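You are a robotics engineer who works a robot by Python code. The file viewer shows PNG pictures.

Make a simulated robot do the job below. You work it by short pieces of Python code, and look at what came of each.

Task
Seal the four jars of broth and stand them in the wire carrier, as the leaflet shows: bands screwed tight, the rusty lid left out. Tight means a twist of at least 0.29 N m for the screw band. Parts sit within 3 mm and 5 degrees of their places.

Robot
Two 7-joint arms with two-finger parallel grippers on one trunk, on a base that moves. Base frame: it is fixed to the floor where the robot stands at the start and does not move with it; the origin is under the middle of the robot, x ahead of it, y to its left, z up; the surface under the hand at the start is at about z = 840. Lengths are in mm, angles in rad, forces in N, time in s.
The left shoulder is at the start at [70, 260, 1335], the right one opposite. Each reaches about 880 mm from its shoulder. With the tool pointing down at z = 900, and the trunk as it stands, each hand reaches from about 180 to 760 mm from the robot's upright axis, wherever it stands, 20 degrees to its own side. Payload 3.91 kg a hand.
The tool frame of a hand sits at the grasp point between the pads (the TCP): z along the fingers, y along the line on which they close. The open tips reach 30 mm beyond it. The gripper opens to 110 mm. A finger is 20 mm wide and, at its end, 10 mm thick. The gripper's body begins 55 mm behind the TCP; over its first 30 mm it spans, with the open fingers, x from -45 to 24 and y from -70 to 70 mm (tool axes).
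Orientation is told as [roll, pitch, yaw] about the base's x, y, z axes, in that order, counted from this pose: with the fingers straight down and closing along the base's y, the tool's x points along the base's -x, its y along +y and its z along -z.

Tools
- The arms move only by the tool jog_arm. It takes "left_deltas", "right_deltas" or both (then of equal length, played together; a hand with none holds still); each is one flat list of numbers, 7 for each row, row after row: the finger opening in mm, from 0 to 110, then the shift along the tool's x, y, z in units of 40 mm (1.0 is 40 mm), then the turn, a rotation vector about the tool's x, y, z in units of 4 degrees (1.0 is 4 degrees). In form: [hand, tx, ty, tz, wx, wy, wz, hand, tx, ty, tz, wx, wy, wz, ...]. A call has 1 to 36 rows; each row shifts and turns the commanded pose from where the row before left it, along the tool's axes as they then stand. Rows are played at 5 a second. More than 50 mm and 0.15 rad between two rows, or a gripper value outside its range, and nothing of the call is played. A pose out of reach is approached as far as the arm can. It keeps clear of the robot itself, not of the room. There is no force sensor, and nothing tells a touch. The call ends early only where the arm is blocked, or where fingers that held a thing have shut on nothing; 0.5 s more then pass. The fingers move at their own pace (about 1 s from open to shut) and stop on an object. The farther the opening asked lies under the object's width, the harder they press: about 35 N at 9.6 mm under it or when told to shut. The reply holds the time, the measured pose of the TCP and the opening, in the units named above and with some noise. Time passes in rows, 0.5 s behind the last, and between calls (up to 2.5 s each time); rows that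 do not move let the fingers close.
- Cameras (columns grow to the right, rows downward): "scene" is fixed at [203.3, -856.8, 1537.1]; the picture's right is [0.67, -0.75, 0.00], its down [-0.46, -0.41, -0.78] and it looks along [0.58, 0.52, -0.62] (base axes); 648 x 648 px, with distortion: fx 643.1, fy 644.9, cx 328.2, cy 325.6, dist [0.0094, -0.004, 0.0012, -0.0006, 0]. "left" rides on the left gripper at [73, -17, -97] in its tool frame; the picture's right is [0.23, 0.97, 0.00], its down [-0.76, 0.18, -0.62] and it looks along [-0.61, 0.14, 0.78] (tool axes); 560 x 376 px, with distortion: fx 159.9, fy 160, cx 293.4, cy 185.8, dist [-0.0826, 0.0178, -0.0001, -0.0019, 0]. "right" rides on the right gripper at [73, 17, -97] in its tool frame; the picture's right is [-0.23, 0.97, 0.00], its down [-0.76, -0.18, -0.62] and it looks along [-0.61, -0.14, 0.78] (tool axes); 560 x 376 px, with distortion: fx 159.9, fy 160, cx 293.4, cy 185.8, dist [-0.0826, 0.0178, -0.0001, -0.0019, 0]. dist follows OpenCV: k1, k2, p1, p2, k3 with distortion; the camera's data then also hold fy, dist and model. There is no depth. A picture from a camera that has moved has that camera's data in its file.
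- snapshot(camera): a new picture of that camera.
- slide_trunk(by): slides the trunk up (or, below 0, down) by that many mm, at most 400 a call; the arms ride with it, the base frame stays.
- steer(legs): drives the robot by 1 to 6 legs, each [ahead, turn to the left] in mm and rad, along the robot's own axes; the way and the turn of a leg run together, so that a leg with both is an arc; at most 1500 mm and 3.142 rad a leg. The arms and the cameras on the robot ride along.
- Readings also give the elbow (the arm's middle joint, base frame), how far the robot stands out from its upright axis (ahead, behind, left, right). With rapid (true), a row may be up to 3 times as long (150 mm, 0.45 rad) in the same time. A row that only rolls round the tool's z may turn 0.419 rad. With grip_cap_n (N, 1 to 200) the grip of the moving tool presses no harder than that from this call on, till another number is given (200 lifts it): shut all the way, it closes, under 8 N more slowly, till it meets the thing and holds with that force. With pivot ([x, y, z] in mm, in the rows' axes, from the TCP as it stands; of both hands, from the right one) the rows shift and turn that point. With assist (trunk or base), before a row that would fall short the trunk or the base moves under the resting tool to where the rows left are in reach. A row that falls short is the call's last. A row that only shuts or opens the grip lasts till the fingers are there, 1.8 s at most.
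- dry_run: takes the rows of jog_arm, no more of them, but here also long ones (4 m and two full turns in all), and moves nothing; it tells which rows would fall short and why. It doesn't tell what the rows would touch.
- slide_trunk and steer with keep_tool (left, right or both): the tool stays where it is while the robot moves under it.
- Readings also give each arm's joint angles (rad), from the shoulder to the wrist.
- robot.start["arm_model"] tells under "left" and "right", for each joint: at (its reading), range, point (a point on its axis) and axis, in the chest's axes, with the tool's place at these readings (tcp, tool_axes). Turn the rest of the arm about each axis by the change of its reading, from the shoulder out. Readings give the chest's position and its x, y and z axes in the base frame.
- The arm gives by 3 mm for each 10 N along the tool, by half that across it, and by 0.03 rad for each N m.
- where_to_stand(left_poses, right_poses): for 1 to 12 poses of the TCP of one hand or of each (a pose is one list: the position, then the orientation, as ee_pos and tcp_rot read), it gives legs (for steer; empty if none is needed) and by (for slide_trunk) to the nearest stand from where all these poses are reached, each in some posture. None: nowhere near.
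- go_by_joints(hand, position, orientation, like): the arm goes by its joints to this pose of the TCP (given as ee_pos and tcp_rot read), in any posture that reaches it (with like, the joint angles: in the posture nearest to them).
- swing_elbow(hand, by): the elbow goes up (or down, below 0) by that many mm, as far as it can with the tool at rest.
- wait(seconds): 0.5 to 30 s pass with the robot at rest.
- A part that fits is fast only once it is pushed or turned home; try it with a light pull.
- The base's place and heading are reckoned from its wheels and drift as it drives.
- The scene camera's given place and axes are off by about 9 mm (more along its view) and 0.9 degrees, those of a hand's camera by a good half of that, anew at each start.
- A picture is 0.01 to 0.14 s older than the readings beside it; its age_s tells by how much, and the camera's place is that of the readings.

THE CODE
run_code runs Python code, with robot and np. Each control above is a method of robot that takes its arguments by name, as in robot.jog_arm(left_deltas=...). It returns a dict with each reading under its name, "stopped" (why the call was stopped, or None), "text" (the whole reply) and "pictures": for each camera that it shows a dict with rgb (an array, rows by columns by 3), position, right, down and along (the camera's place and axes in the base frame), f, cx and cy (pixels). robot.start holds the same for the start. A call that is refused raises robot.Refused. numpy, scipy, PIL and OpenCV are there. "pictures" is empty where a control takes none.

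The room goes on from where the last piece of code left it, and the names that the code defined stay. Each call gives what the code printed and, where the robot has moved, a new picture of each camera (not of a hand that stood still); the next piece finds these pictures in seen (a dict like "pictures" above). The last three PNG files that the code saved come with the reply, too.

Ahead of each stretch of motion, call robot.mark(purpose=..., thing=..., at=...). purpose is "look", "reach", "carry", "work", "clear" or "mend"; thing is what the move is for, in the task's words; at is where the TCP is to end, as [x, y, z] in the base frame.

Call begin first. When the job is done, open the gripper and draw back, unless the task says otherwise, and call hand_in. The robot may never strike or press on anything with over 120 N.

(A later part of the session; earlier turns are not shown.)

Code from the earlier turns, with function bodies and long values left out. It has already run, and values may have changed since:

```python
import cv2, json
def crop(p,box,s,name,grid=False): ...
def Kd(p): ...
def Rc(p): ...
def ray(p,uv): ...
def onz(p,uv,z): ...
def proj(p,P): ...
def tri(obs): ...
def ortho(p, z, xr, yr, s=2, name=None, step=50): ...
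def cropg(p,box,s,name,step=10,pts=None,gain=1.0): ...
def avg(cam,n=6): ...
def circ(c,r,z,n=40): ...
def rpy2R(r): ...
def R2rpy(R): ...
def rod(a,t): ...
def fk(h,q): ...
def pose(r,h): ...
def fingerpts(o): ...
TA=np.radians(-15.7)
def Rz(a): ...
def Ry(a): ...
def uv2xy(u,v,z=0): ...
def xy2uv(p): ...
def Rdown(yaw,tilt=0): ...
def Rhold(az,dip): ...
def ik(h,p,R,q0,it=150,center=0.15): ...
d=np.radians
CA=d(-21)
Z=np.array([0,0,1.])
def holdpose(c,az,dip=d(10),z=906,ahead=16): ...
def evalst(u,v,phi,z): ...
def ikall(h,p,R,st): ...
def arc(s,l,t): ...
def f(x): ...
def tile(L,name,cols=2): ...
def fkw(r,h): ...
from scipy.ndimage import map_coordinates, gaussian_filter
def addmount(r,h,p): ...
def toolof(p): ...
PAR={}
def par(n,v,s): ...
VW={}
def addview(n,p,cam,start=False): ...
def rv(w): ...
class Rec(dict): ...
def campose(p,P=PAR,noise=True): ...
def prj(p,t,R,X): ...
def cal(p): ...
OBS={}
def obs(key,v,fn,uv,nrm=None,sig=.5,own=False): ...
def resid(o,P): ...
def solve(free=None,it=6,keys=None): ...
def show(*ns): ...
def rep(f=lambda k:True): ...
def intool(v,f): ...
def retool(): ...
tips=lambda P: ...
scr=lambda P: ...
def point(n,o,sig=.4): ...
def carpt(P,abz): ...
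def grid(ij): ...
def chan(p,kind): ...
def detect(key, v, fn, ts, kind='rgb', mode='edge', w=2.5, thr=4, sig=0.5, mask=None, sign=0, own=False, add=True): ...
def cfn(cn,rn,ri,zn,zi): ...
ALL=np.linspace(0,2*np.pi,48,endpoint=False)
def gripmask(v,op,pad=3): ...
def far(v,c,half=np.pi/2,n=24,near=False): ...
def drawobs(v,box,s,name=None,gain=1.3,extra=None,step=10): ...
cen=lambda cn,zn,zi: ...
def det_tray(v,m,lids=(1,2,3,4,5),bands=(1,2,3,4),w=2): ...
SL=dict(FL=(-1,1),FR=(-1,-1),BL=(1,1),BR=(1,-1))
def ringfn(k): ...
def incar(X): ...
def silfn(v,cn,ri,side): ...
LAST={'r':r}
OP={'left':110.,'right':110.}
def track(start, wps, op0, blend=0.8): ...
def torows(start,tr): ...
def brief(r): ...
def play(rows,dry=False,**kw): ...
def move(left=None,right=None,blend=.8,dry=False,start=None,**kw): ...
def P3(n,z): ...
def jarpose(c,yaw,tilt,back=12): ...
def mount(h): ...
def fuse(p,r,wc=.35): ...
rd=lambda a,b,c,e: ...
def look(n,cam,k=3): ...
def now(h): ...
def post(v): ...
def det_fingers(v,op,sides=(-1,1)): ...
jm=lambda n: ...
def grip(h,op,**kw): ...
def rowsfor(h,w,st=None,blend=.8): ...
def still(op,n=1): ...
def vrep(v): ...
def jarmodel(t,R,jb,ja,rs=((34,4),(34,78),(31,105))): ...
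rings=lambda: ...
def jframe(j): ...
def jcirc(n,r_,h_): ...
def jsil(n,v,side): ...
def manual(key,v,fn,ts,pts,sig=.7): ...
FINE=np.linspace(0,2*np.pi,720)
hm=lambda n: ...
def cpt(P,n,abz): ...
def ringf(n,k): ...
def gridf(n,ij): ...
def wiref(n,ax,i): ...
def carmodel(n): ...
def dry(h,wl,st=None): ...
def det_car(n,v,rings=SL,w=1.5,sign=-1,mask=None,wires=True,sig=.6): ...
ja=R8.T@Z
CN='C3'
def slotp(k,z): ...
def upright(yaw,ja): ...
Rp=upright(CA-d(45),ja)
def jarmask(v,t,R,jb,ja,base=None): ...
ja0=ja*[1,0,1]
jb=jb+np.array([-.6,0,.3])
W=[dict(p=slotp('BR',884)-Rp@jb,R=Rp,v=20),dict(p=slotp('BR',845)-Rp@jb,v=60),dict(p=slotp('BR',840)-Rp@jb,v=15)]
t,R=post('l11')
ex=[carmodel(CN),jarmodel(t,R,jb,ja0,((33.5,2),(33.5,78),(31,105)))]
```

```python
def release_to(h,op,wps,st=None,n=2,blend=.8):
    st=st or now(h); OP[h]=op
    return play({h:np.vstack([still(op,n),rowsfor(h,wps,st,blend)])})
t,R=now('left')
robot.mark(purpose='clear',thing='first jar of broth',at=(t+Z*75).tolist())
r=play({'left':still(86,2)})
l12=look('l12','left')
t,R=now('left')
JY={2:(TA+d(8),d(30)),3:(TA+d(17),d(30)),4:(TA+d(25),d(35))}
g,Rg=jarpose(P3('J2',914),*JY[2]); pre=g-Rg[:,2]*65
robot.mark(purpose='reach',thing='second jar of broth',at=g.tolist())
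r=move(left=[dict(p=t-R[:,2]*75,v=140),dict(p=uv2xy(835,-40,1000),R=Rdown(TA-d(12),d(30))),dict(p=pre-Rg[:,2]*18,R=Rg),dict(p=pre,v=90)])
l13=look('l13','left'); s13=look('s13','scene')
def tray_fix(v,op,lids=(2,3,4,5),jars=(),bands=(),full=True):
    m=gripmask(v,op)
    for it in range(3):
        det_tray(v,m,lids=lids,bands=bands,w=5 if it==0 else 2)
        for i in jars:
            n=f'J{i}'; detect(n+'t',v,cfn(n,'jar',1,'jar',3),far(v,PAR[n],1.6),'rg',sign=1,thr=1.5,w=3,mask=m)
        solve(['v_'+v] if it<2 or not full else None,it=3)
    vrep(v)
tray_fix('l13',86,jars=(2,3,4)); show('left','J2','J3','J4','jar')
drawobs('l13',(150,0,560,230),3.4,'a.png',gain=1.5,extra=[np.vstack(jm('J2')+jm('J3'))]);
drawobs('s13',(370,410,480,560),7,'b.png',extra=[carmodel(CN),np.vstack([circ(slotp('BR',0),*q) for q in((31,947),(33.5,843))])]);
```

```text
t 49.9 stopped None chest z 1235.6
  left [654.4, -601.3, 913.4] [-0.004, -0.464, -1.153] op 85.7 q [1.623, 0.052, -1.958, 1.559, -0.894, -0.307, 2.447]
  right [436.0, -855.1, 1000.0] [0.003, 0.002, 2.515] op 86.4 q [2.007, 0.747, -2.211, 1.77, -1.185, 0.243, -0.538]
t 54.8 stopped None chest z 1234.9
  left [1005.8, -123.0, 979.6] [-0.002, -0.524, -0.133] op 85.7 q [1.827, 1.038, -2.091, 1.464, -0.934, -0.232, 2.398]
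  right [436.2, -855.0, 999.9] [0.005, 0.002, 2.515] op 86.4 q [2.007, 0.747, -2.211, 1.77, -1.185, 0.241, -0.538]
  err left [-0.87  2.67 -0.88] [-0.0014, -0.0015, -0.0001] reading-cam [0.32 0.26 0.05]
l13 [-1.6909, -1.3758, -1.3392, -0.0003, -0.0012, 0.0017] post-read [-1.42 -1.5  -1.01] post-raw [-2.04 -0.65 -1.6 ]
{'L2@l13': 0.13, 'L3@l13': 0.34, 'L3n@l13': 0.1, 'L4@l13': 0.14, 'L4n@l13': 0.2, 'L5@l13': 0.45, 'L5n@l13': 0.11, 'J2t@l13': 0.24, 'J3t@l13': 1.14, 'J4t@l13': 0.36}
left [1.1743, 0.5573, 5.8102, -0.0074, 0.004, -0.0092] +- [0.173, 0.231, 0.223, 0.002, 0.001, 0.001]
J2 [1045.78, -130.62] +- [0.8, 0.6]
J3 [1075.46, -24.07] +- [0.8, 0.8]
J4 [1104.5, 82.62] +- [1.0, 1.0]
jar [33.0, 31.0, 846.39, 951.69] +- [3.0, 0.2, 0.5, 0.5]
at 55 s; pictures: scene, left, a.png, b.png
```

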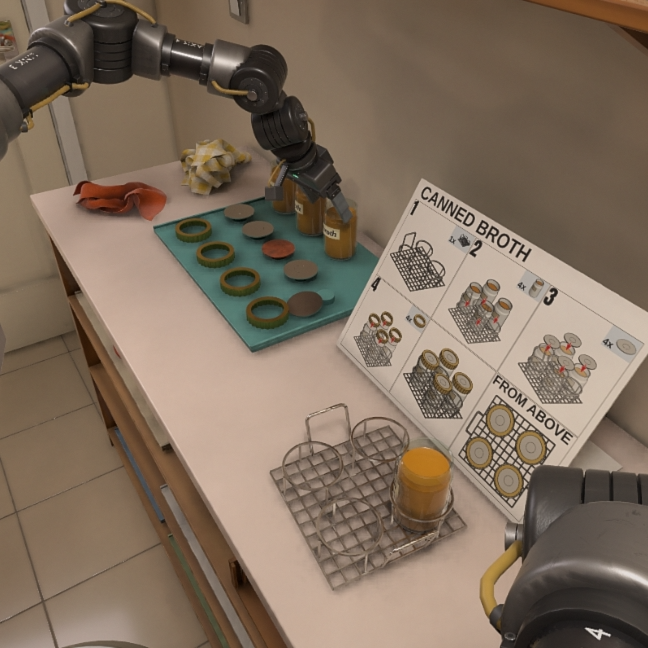

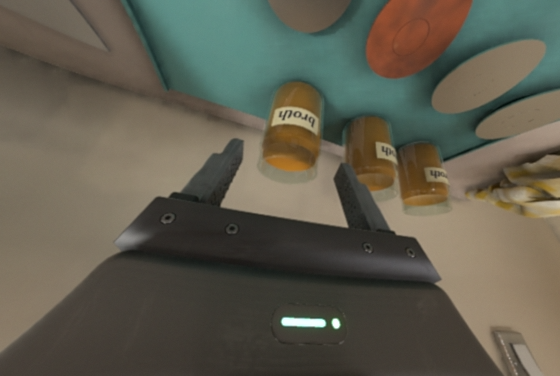

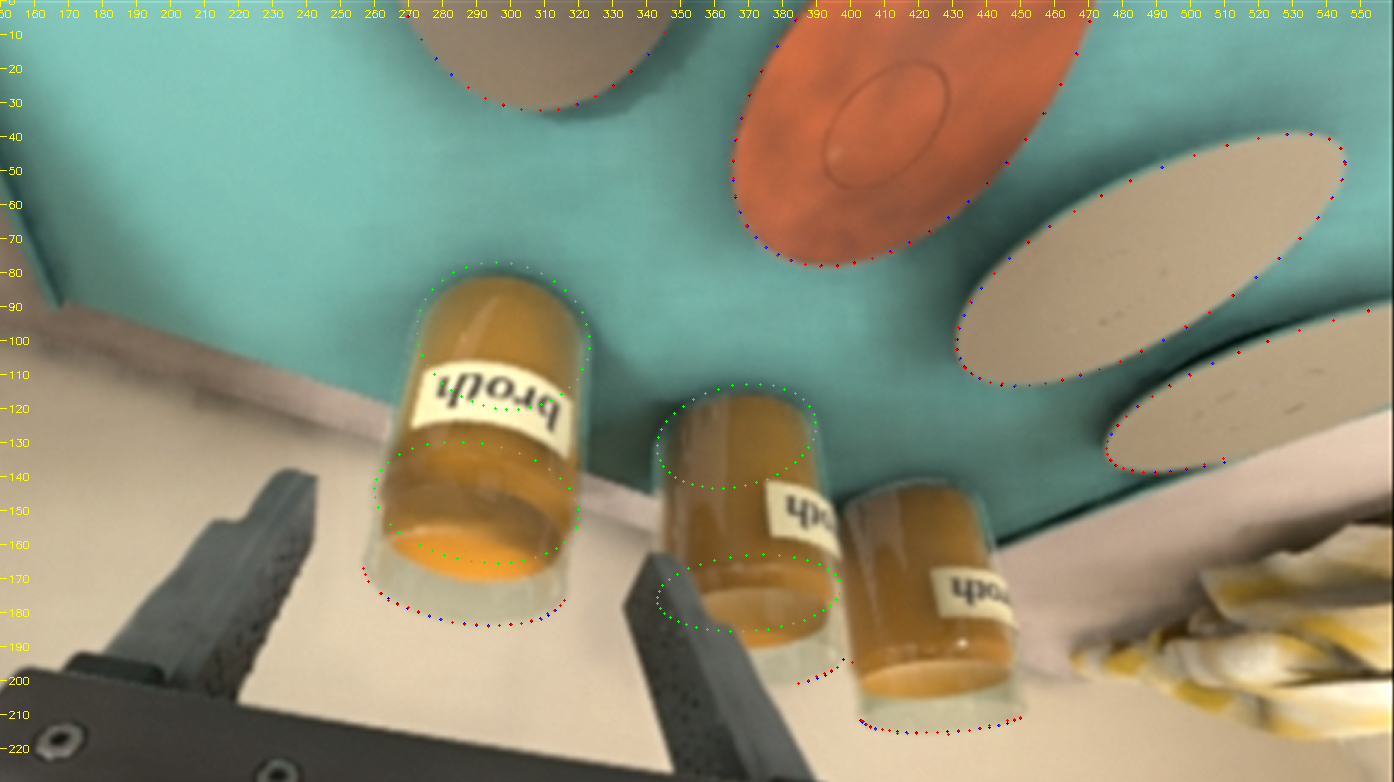

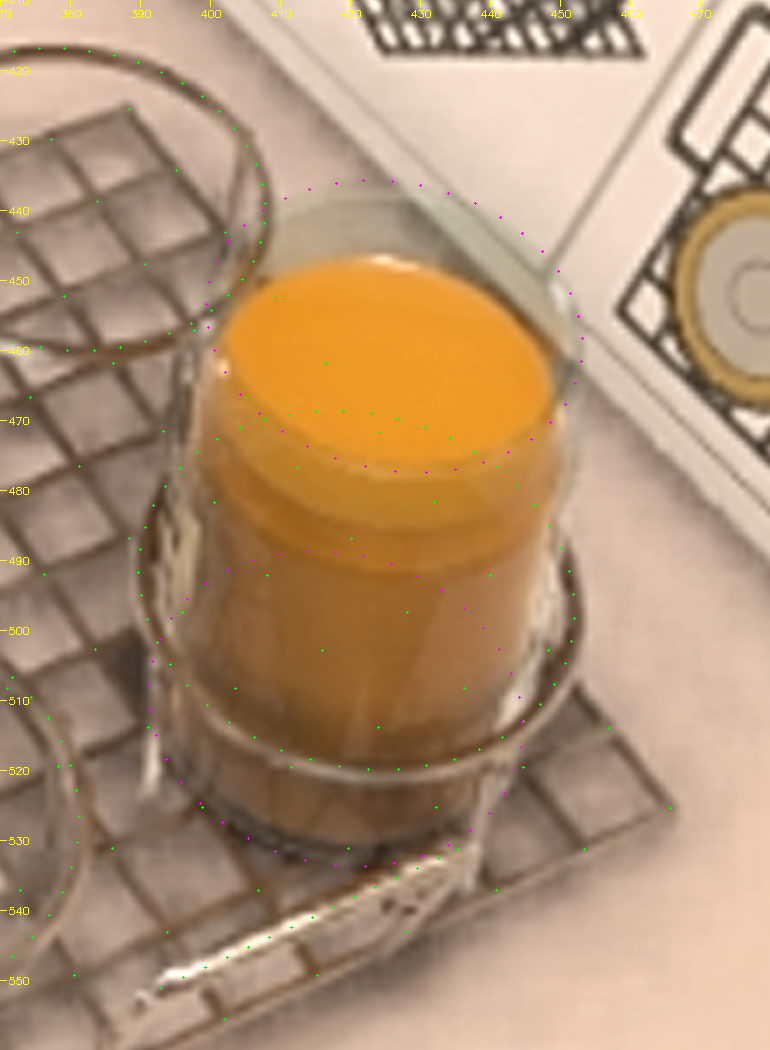

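```python
def slip(a,b,box=(275,110,320,200)):
    x0,y0,x1,y1=box
    f=lambda p:(lambda g:(g-gaussian_filter(g,3)).astype(np.float32))(np.log(p['rgbf'].mean(2)+10))
    A=f(a)[y0:y1,x0:x1];B=f(b)[y0-45:y1+15,x0-15:x1+15]; m=cv2.matchTemplate(B,A,cv2.TM_CCOEFF_NORMED); _,mx,_,l=cv2.minMaxLoc(m); return l[0]-15,l[1]-45,round(mx,2)
def take_jar(i,vpre):
    g,Rg=jarpose(P3(f'J{i}',914),*JY[i])
    play({'left':np.vstack([rowsfor('left',[dict(p=g,R=Rg,v=100)],post(vpre),.6),still(OP['left']),still(0,5)])})
    a=look(f'lg{i}','left'); tray_fix(f'lg{i}',68,jars=range(i+1,5),full=False)
    t,R=post(f'lg{i}'); jb=R.T@(P3(f'J{i}',846.5)-t); ja=R.T@Z; print('in hand',jb,ja)
    return a,jb*[1,0,1],ja*[1,0,1]
a,jb,ja=take_jar(2,'l13')
Rp=upright(CA-d(60),ja)
robot.mark(purpose='carry',thing='second jar of broth',at=(slotp('FR',842)-Rp@jb).tolist())
t,R=now('left'); r=move(left=[dict(p=t+Z*45,v=80)],blend=.6)
b=look('lu2','left'); print(slip(a,b))
tile([cropg(a,(215,70,365,230),4,None,gain=1.6),cropg(b,(215,70,365,230),4,None,gain=1.6)],'a.png')
```

```text
t 58.0 stopped None chest z 1234.9
  left [1040.9, -130.6, 923.8] [-0.003, -0.525, -0.132] op 67.5 q [1.662, 0.939, -2.082, 1.223, -0.787, -0.161, 2.316]
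  right [436.0, -854.9, 1000.1] [0.005, 0.002, 2.515] op 86.4 q [2.007, 0.747, -2.211, 1.77, -1.185, 0.241, -0.538]
lg2 [-1.4835, -0.7762, -0.6718, 0.0001, -0.002, -0.0007] post-read [-1.23 -1.13  0.33] post-raw [-1.69 -0.33 -1.93]
{'L3@lg2': 0.25, 'L3n@lg2': 0.25, 'L4@lg2': 0.1, 'L4n@lg2': 0.09, 'L5n@lg2': 0.22, 'J4t@lg2': 1.02}
in hand [33.94  1.99 70.07] [-0.5  -0.   -0.86]
t 60.5 stopped None chest z 1237.7
  left [1041.3, -129.2, 971.5] [-0.001, -0.523, -0.132] op 67.5 q [1.752, 0.96, -2.066, 1.264, -0.885, -0.154, 2.316]
  right [436.9, -855.6, 997.8] [0.005, 0.002, 2.515] op 86.4 q [1.998, 0.747, -2.213, 1.768, -1.178, 0.236, -0.538]
  err left [0.56 1.6  2.17] [0.0011, 0.0023, 0.0012] reading-cam [0.41 0.03 0.06]
(0, 0, 0.99)
at 60 s; pictures: scene, left, a.png
```

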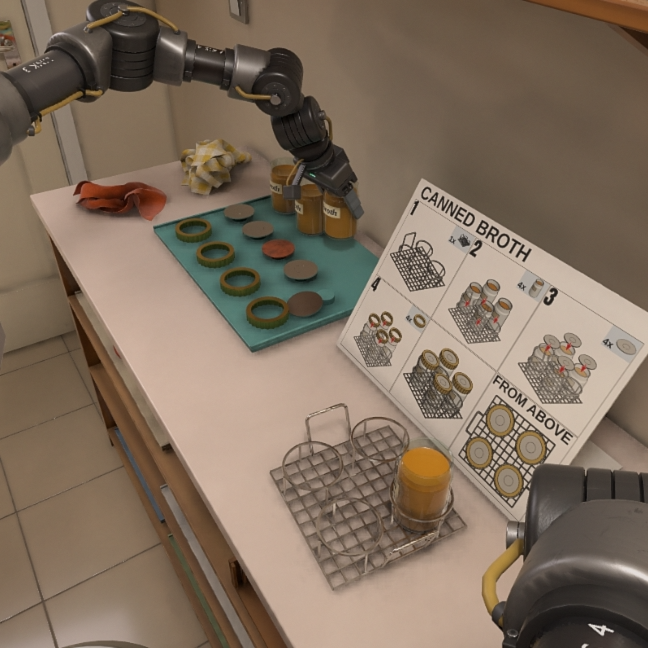

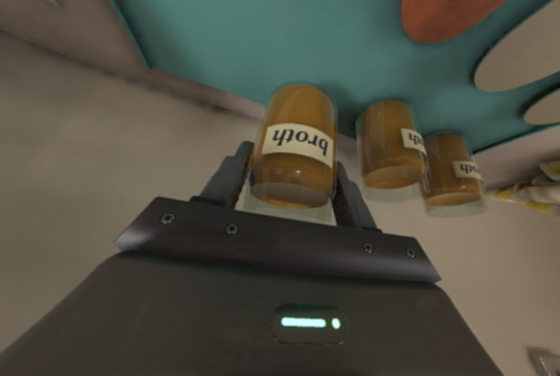

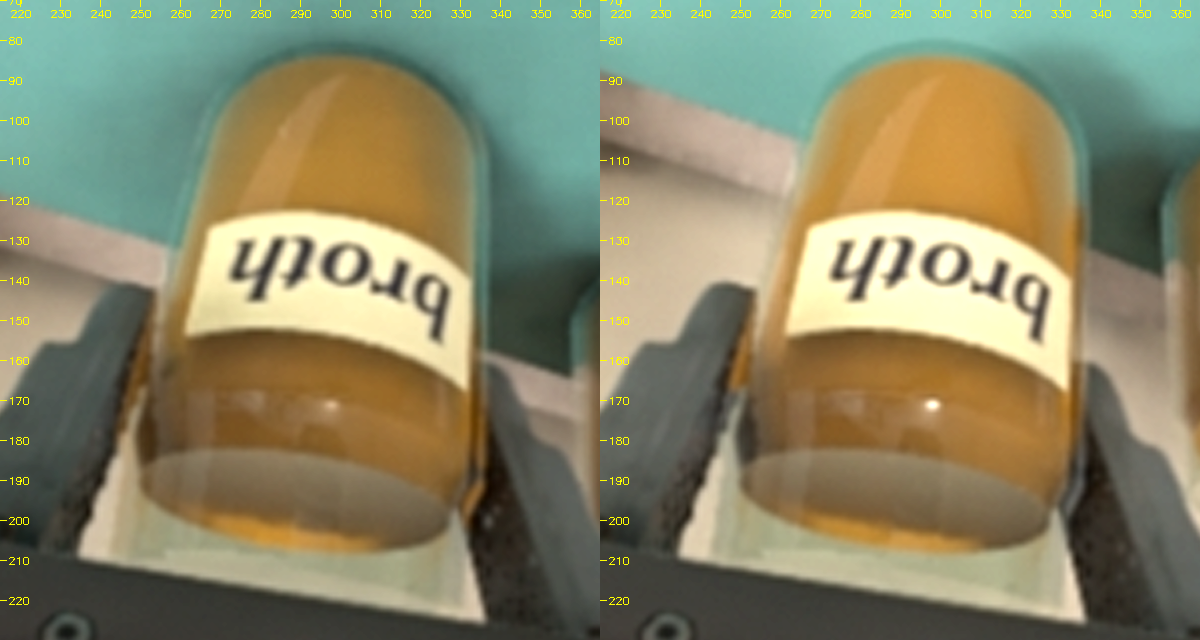

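```python
def carry_jar(k,jb,ja,yaw,via,go=True):
    Rp=upright(yaw,ja); W=[]
    for (u,v,z,y) in via:
        Q=upright(TA+d(y),ja); W.append(dict(p=uv2xy(u,v,z)-Q@jb,R=Q,v=190))
    W+=[dict(p=slotp(k,925)+Rz(CA)@[0,18,0]-Rp@jb,R=Rp,v=190),dict(p=slotp(k,890)-Rp@jb,v=80)]
    x=move(left=W,dry=True)
    if go and 'every row' in x['text']: move(left=W)
    return Rp
Rp=carry_jar('FR',jb,ja,CA-d(40),[(830,0,930,-5)])
l14=look('l14','left'); s14=look('s14','scene'); print(slip(a,l14))
def hoverpics(lv,sv,k):
    t,R=post(lv); ex=[carmodel(CN),jarmodel(t,R,jb,ja,((33.5,4),(33.5,78),(31,104))),fingerpts(68)@R.T+t]
    print('jar bottom',t+R@jb,'slot',slotp(k,840),R@ja)
    c=proj(cal(sv),slotp(k,920))[0].astype(int)
    drawobs(lv,(150,0,450,200),4.5,'a.png',gain=1.1,extra=ex[:2]); drawobs(sv,(c[0]-60,c[1]-75,c[0]+60,c[1]+70),7,'b.png',extra=ex)
hoverpics('l14','s14','FR')
```

```text
24 rows
left hand would fall short: row 10, 11, 12, 13, 14 (row 10: joint 5, 7 at its end (1 is at the shoulder); short by 31.0 mm and 0.035 rad; another posture of the arm reaches the last pose; with assist the robot looks for a place from which the rows are in reach)
(0, 0, 0.99)
jar bottom [1047.14 -130.05  894.1 ] slot [ 563.26 -570.67  840.  ] [ 0. -0.  1.]
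at 60 s; pictures: scene, a.png, b.png
```

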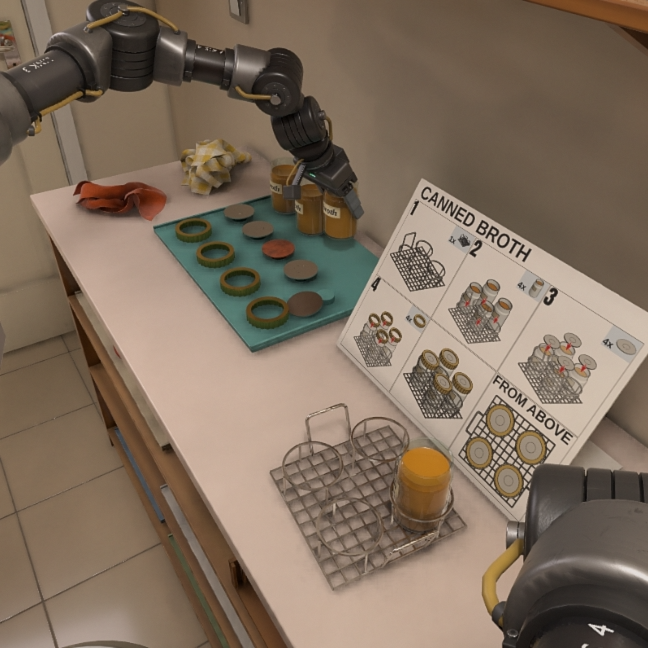

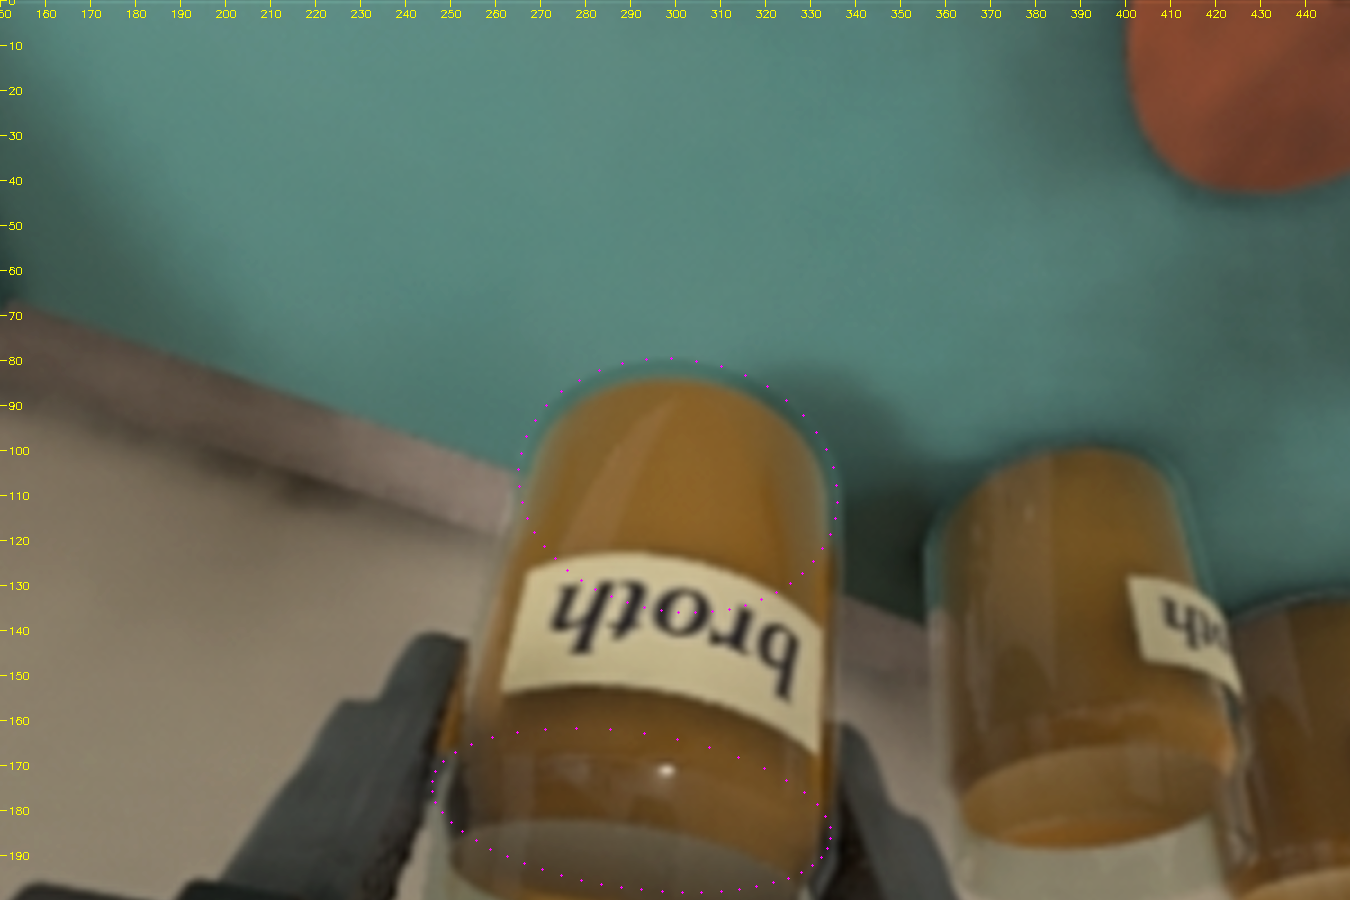

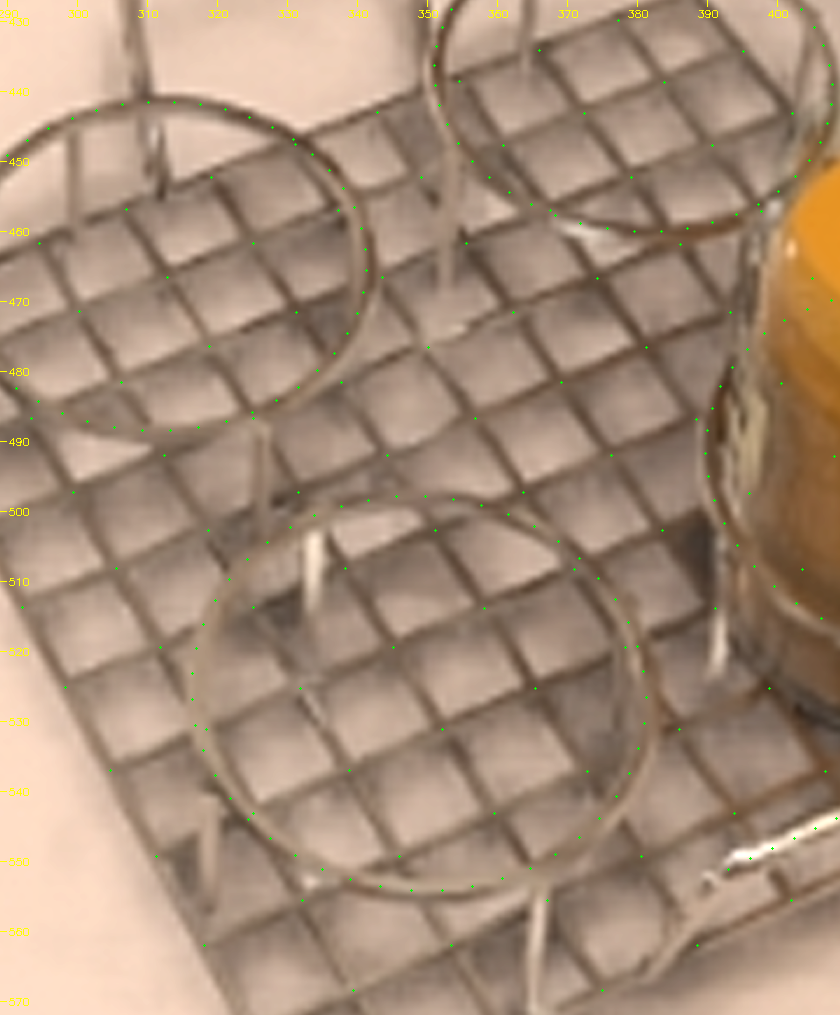

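```python
Rp=carry_jar('FR',jb,ja,CA-d(32),[(838,-20,928,3),(730,-270,925,-18)])
l14=look('l14','left'); s14=look('s14','scene'); print(slip(a,l14))
hoverpics('l14','s14','FR')
```

```text
24 rows
left hand would fall short: row 8, 9, 10, 11, 12, 13, 14, 15, 16 (row 8: joint 7 at its end (1 is at the shoulder); short by 8.0 mm and 0.0 rad; another posture of the arm reaches the last pose; with assist the robot looks for a place from which the rows are in reach)
(0, 0, 0.99)
jar bottom [1047.14 -130.05  894.1 ] slot [ 563.26 -570.67  840.  ] [ 0. -0.  1.]
at 60 s; pictures: scene, a.png, b.png
```

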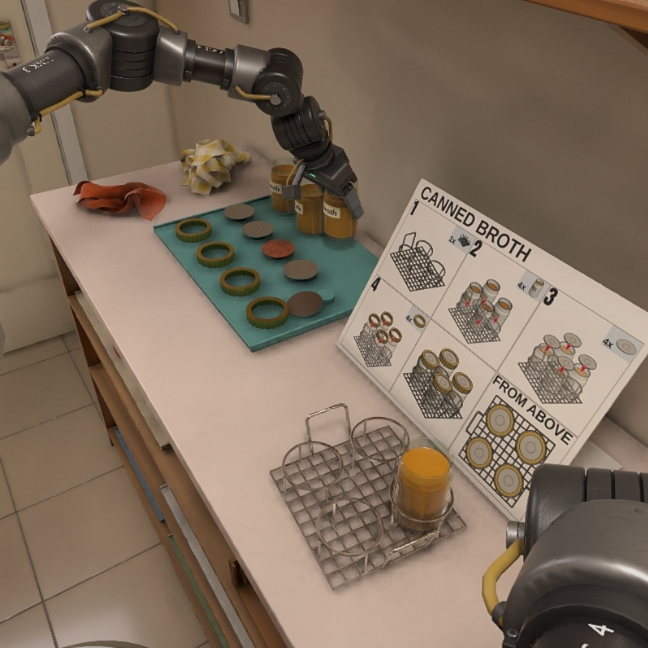

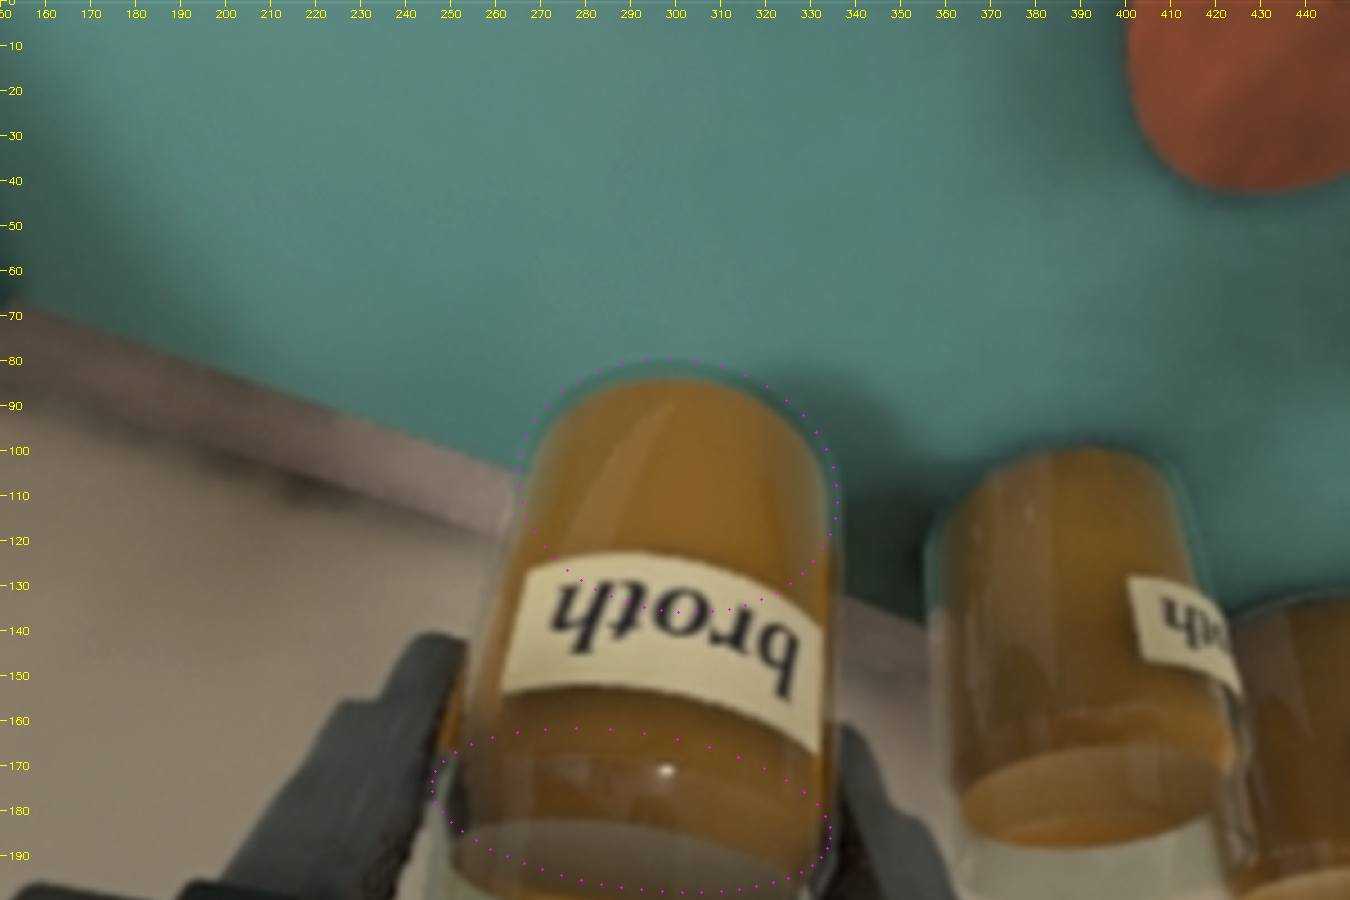

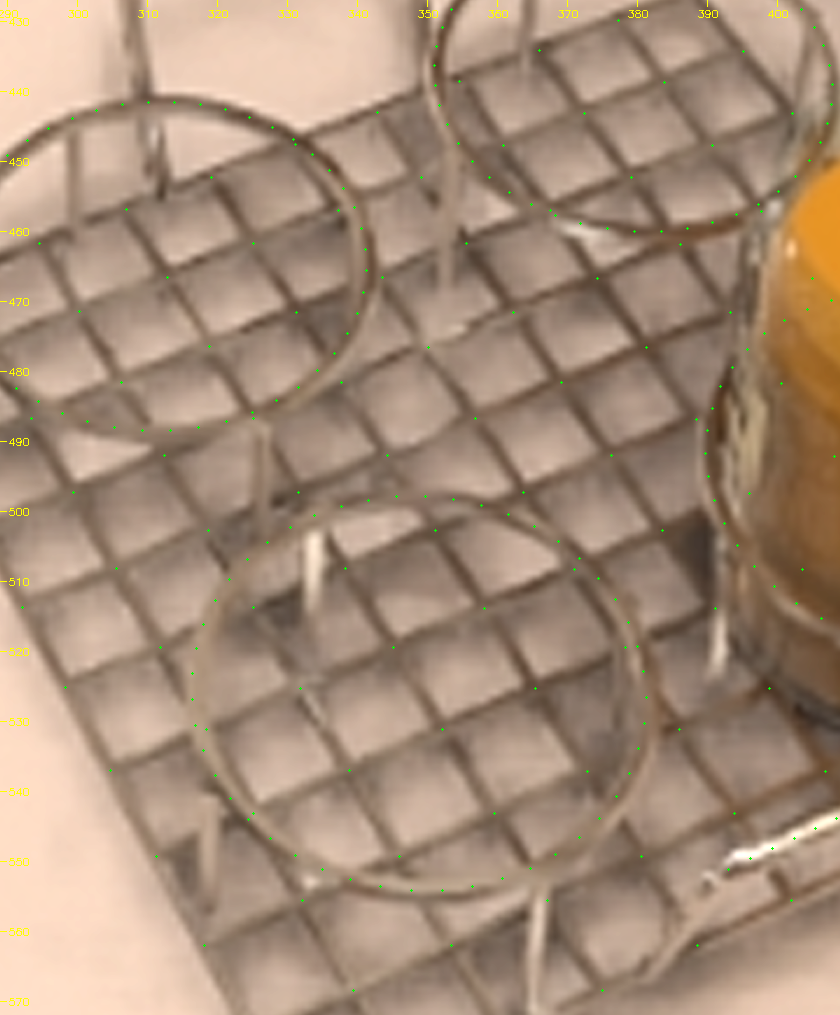

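```python
def jarpath(k,jb,ja,yaw,via):
    Rp=upright(yaw,ja); W=[]
    for (u,v,z,y) in via:
        Q=upright(TA+d(y),ja); W.append(dict(p=uv2xy(u,v,z)-Q@jb,R=Q,v=190))
    return W+[dict(p=slotp(k,918)+Rz(CA)@[0,18,0]-Rp@jb,R=Rp,v=190),dict(p=slotp(k,890)-Rp@jb,v=80)],Rp
def drytxt(h,W,st=None):
    rows=rowsfor(h,W,st); return len(rows),robot.dry_run(**{h+'_deltas':rows[:36].ravel().tolist()})['text'][:150]
print(LAST['r']['left_elbow'])
for yf,via in [(-45,[(850,-30,920,-12),(780,-230,920,-35)]),(-65,[(850,-30,920,-20),(780,-230,920,-50)]),(-80,[(850,-30,920,-30),(780,-230,920,-65)]),(-45,[(850,-30,920,5),(800,-230,920,-20)])]:
    print(yf,via,drytxt('left',jarpath('FR',jb,ja,CA+d(yf),via)[0]))
r=LAST['r']; Rb=np.array(r['chest axes']).T; cb=np.array(r['chest position'])
for k in('FR','FL'):
  for y in(-20,-45,-70,-90):
    Q=upright(CA+d(y),ja); q,e,m_,P=ik('left',Rb.T@(slotp(k,918)-Q@jb-cb),Rb.T@Q,r['left_joint angles']); print(k,y,q,round(e,1),P[3][2]+cb[2])
```

```text
[740.0, 37.6, 1270.1]
-45 [(850, -30, 920, -12), (780, -230, 920, -35)] (24, 'every row is in reach')
-65 [(850, -30, 920, -20), (780, -230, 920, -50)] (24, 'every row is in reach')
-80 [(850, -30, 920, -30), (780, -230, 920, -65)] (24, 'every row is in reach')
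-45 [(850, -30, 920, 5), (800, -230, 920, -20)] (24, 'left hand would fall short: row 8, 9, 10, 12 (row 8: joint 7 at its end (1 is at the shoulder); short by 8.0 mm and 0.0 rad; another posture of the ar')
FR -20 [ 1.69 -0.15 -1.71  1.88 -1.47 -0.46  3.  ] 134.2 1275.6795527204017
FR -45 [ 1.73  0.01 -1.78  1.97 -1.21 -0.45  2.9 ] 0.0 1291.3364878019115
FR -70 [ 1.63  0.17 -1.68  1.95 -1.06 -0.33  2.25] 0.0 1256.6627629936218
FR -90 [ 1.59  0.23 -1.64  1.86 -0.99 -0.13  1.79] 0.0 1243.5339777891218
FL -20 [ 1.79  0.04 -1.84  2.22 -1.46 -0.46  3.  ] 183.9 1313.2207439306512
FL -45 [ 1.81  0.24 -1.89  2.26 -1.12 -0.5   2.94] 0.0 1315.5671841203089
FL -70 [ 1.65  0.44 -1.71  2.19 -1.03 -0.34  2.22] 0.0 1260.6242708389998
FL -90 [ 1.59  0.5  -1.64  2.09 -0.99 -0.12  1.75] 0.0 1242.4291656613696
at 60 s; pictures: scene
```

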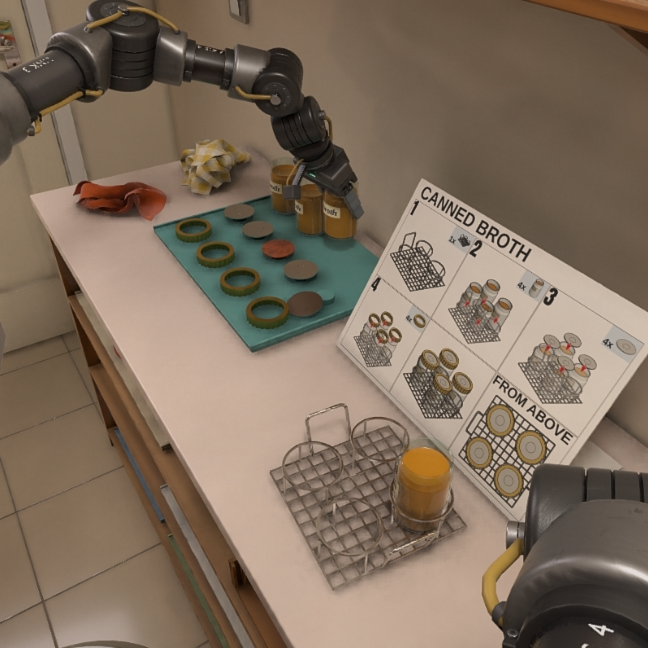

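```python
W,Rp=jarpath('FR',jb,ja,CA-d(60),[(850,-30,920,-20),(770,-230,920,-50)])
n_,tx=drytxt('left',W); print(tx); assert 'every' in tx
r=move(left=W)
l14=look('l14','left'); s14=look('s14','scene'); print(slip(a,l14))
hoverpics('l14','s14','FR')
```

```text
every row is in reach
t 65.6 stopped None chest z 1239.5
  left [562.2, -566.5, 967.5] [-0.002, -0.525, -1.408] op 67.5 q [1.695, 0.091, -1.869, 1.95, -0.953, -0.421, 2.496]
  right [436.6, -856.1, 997.4] [0.003, 0.002, 2.515] op 86.4 q [1.998, 0.747, -2.213, 1.768, -1.178, 0.234, -0.538]
  err left [-0.53 -1.38 -0.06] [0.0025, 0.0012, 0.0037] reading-cam [-0.26  0.34  0.23]
(0, 0, 0.97)
jar bottom [ 562.66 -571.86  889.93] slot [ 563.26 -570.67  840.  ] [ 0. -0.  1.]
at 66 s; pictures: scene, left, a.png, b.png
```

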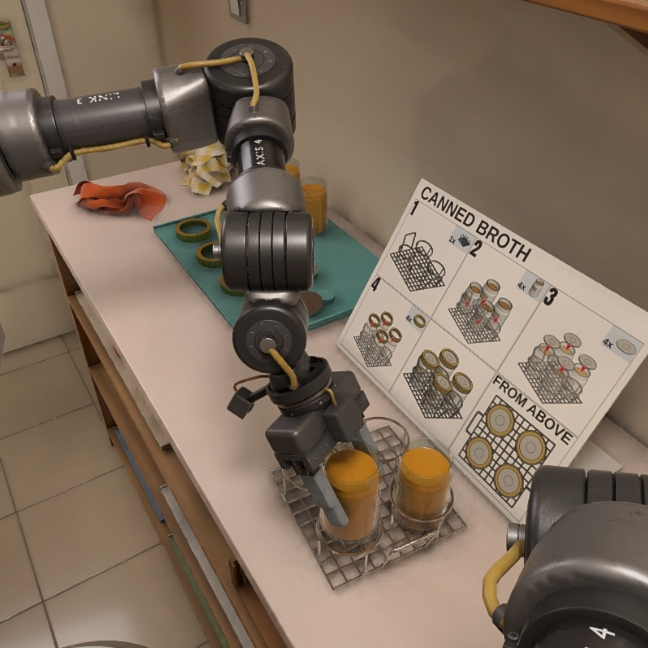

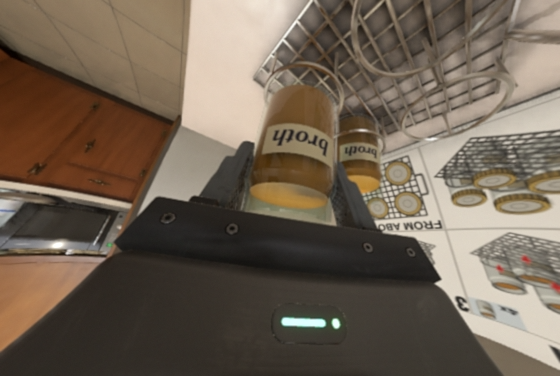

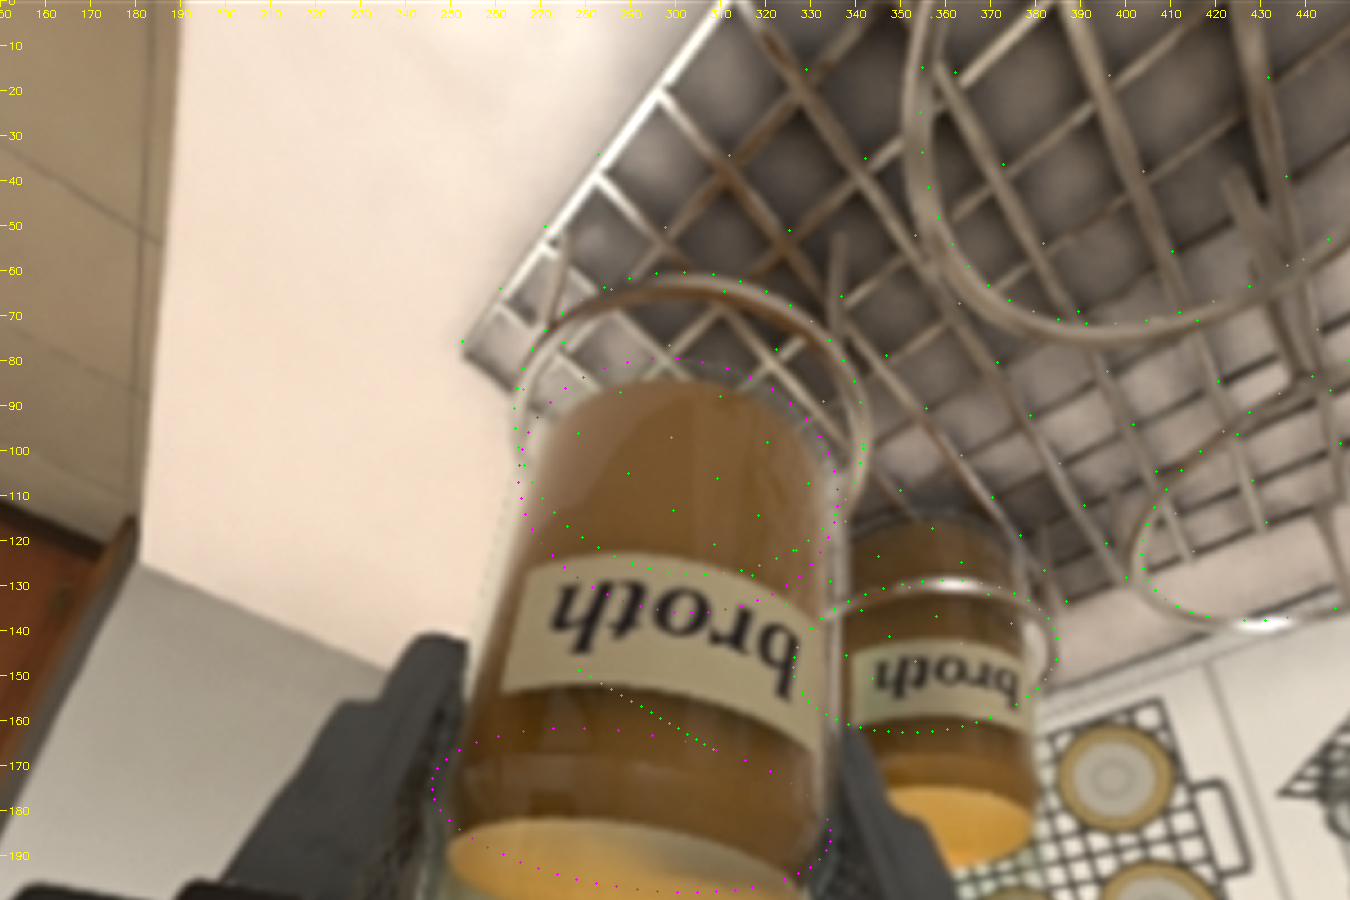

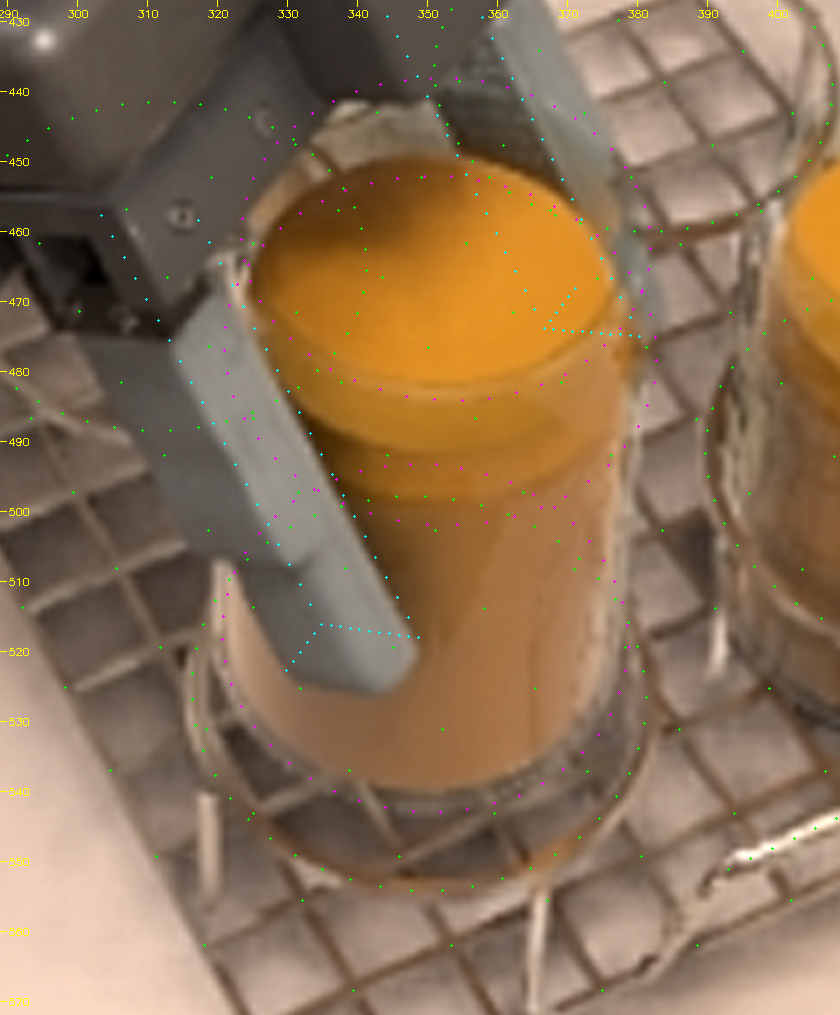

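```python
from scipy.ndimage import gaussian_filter1d as g1
def detbar(key,v,fn,ts,rad,w=3,thr=6,sig=.7,mask=None):
    p=VW[v]; t,R=campose(p); ts=np.array(ts,float); X=fn(PAR,ts); X2=fn(PAR,ts+1e-3); uv=prj(p,t,R,X); tg=prj(p,t,R,X2)-uv; tg/=np.linalg.norm(tg,axis=1)[:,None]; n=np.c_[-tg[:,1],tg[:,0]]
    sd=np.cross(X2-X,X-t); sd/=np.linalg.norm(sd,axis=1)[:,None]; hw=np.clip(np.abs(((prj(p,t,R,X+sd*rad)-uv)*n).sum(1)),1.0,6)
    H,W_=p['rgb'].shape[:2]; c=(X-t)@R
    ok=(uv[:,0]>5)&(uv[:,0]<W_-6)&(uv[:,1]>5)&(uv[:,1]<H-6)&(c[:,2]>0)&(np.hypot(c[:,0],c[:,1])<2.*c[:,2])
    if mask is not None: ok&=mask(uv)
    ss=np.arange(-w,w+.01,.125); im=chan(p,'gray')
    def val(off):
        Q=uv[:,None,:]+(ss[None,:]+off[:,None])[...,None]*n[:,None,:]
        return np.mean([map_coordinates(im,[Q[...,1]+k*tg[:,1:2],Q[...,0]+k*tg[:,0:1]],order=1,mode='nearest') for k in(-2,-1,0,1,2)],0)
    ga=val(hw+.6)-val(hw-.6); gb=val(-hw-.6)-val(-hw+.6); s=np.sqrt(np.abs(ga*gb))*np.where(ga*gb>0,1,.5)
    s=g1(s,2,axis=1); i=s.argmax(1); ok&=(s.max(1)>thr)&(i>0)&(i<len(ss)-1); U=uv+ss[i][:,None]*n
    if ok.sum()>=3: obs(key,v,lambda P,T=ts[ok]:fn(P,T),U[ok],n[ok],sig*max(1,np.sqrt(ok.sum()/12)))
    else: OBS.pop((key,v),None)
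FILLED=['BR']
def occl(v,bodies,base=None):
    p=cal(v); m=np.zeros(p['rgb'].shape[:2],np.uint8)
    for X in bodies:
        c=(X-p['position'])@Rc(p); X=X[(c[:,2]>0)&(np.hypot(c[:,0],c[:,1])<3*c[:,2])]
        if len(X)>2: cv2.fillConvexPoly(m,cv2.convexHull(np.round(proj(p,X)).astype(np.int32)),1)
    return lambda uv:(m[np.clip(uv[:,1].round().astype(int),0,m.shape[0]-1),np.clip(uv[:,0].round().astype(int),0,m.shape[1]-1)]==0)&(base(uv) if base else True)
jarbody=lambda k:np.vstack([circ(slotp(k,0),35,z) for z in(841,948)])
def car_fix(v,op,held=None,full=False,wires=True):
    for it in range(4):
        m=occl(v,[jarbody(k) for k in FILLED]+([held(*post(v))] if held else []),gripmask(v,op)); w=[4.5,2.5,1.5,1.5][it]
        for k in SL: detbar('ring'+k,v,ringf(CN,k),ALL,1.6,w=w,mask=m)
        if wires:
          for ax in(0,1):
            for i in range(-5,6): detbar(f'w{ax}{i}',v,wiref(CN,ax,i),np.arange(-4.5,5),1.,w=w,mask=m,sig=1.2)
        solve(['v_'+v] if it<3 or not full else None,it=2)
    print(v,PAR['v_'+v].round(4).tolist(),'post-read',post(v)[0]-VW[v]['read'][0],'post-raw',post(v)[0]-VW[v]['raw'][0]); rep(lambda k:k[1]==v and k[0][0]=='r')
heldjar=lambda t,R:jarmodel(t,R,jb,ja,((36,-2),(36,105)))
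obs('fa_bl','l14',lambda P:P['fa_bl'],(397.3,173),sig=.4)
car_fix('l14',68,heldjar,full=True); show('left','scene','car','C3','ring'); hoverpics('l14','s14','FR')
```

```text
l14 [-0.6564, 1.2904, 0.363, 0.0015, 0.0008, 0.0009] post-read [-0.99  1.66  0.26] post-raw [0.12 0.87 0.05]
{'ringFL@l14': 0.6, 'ringFR@l14': 0.62, 'ringBL@l14': 0.54, 'ringBR@l14': 0.54}
left [1.1336, 0.4637, 5.7686, -0.008, 0.0043, -0.0095] +- [0.163, 0.218, 0.221, 0.001, 0.001, 0.001]
scene [1.4108, 1.1019, 12.5859, 0.0033, -0.0026, -0.0126] +- [1.064, 1.087, 1.082, 0.001, 0.001, 0.001]
car [636.5151, -542.3636, 839.5968, -0.3571, 18.6093] +- [0.426, 0.449, 0.599, 0.001, 0.031]
C3 [628.05, -542.09, -0.36] +- [0.4, 0.5, 0.0]
ring [50.28, 38.07, 38.08] +- [0.1, 0.1, 0.2]
jar bottom [ 562.   -570.36  890.1 ] slot [ 563.52 -571.01  840.  ] [ 0. -0.  1.]
at 66 s; pictures: a.png, b.png
```

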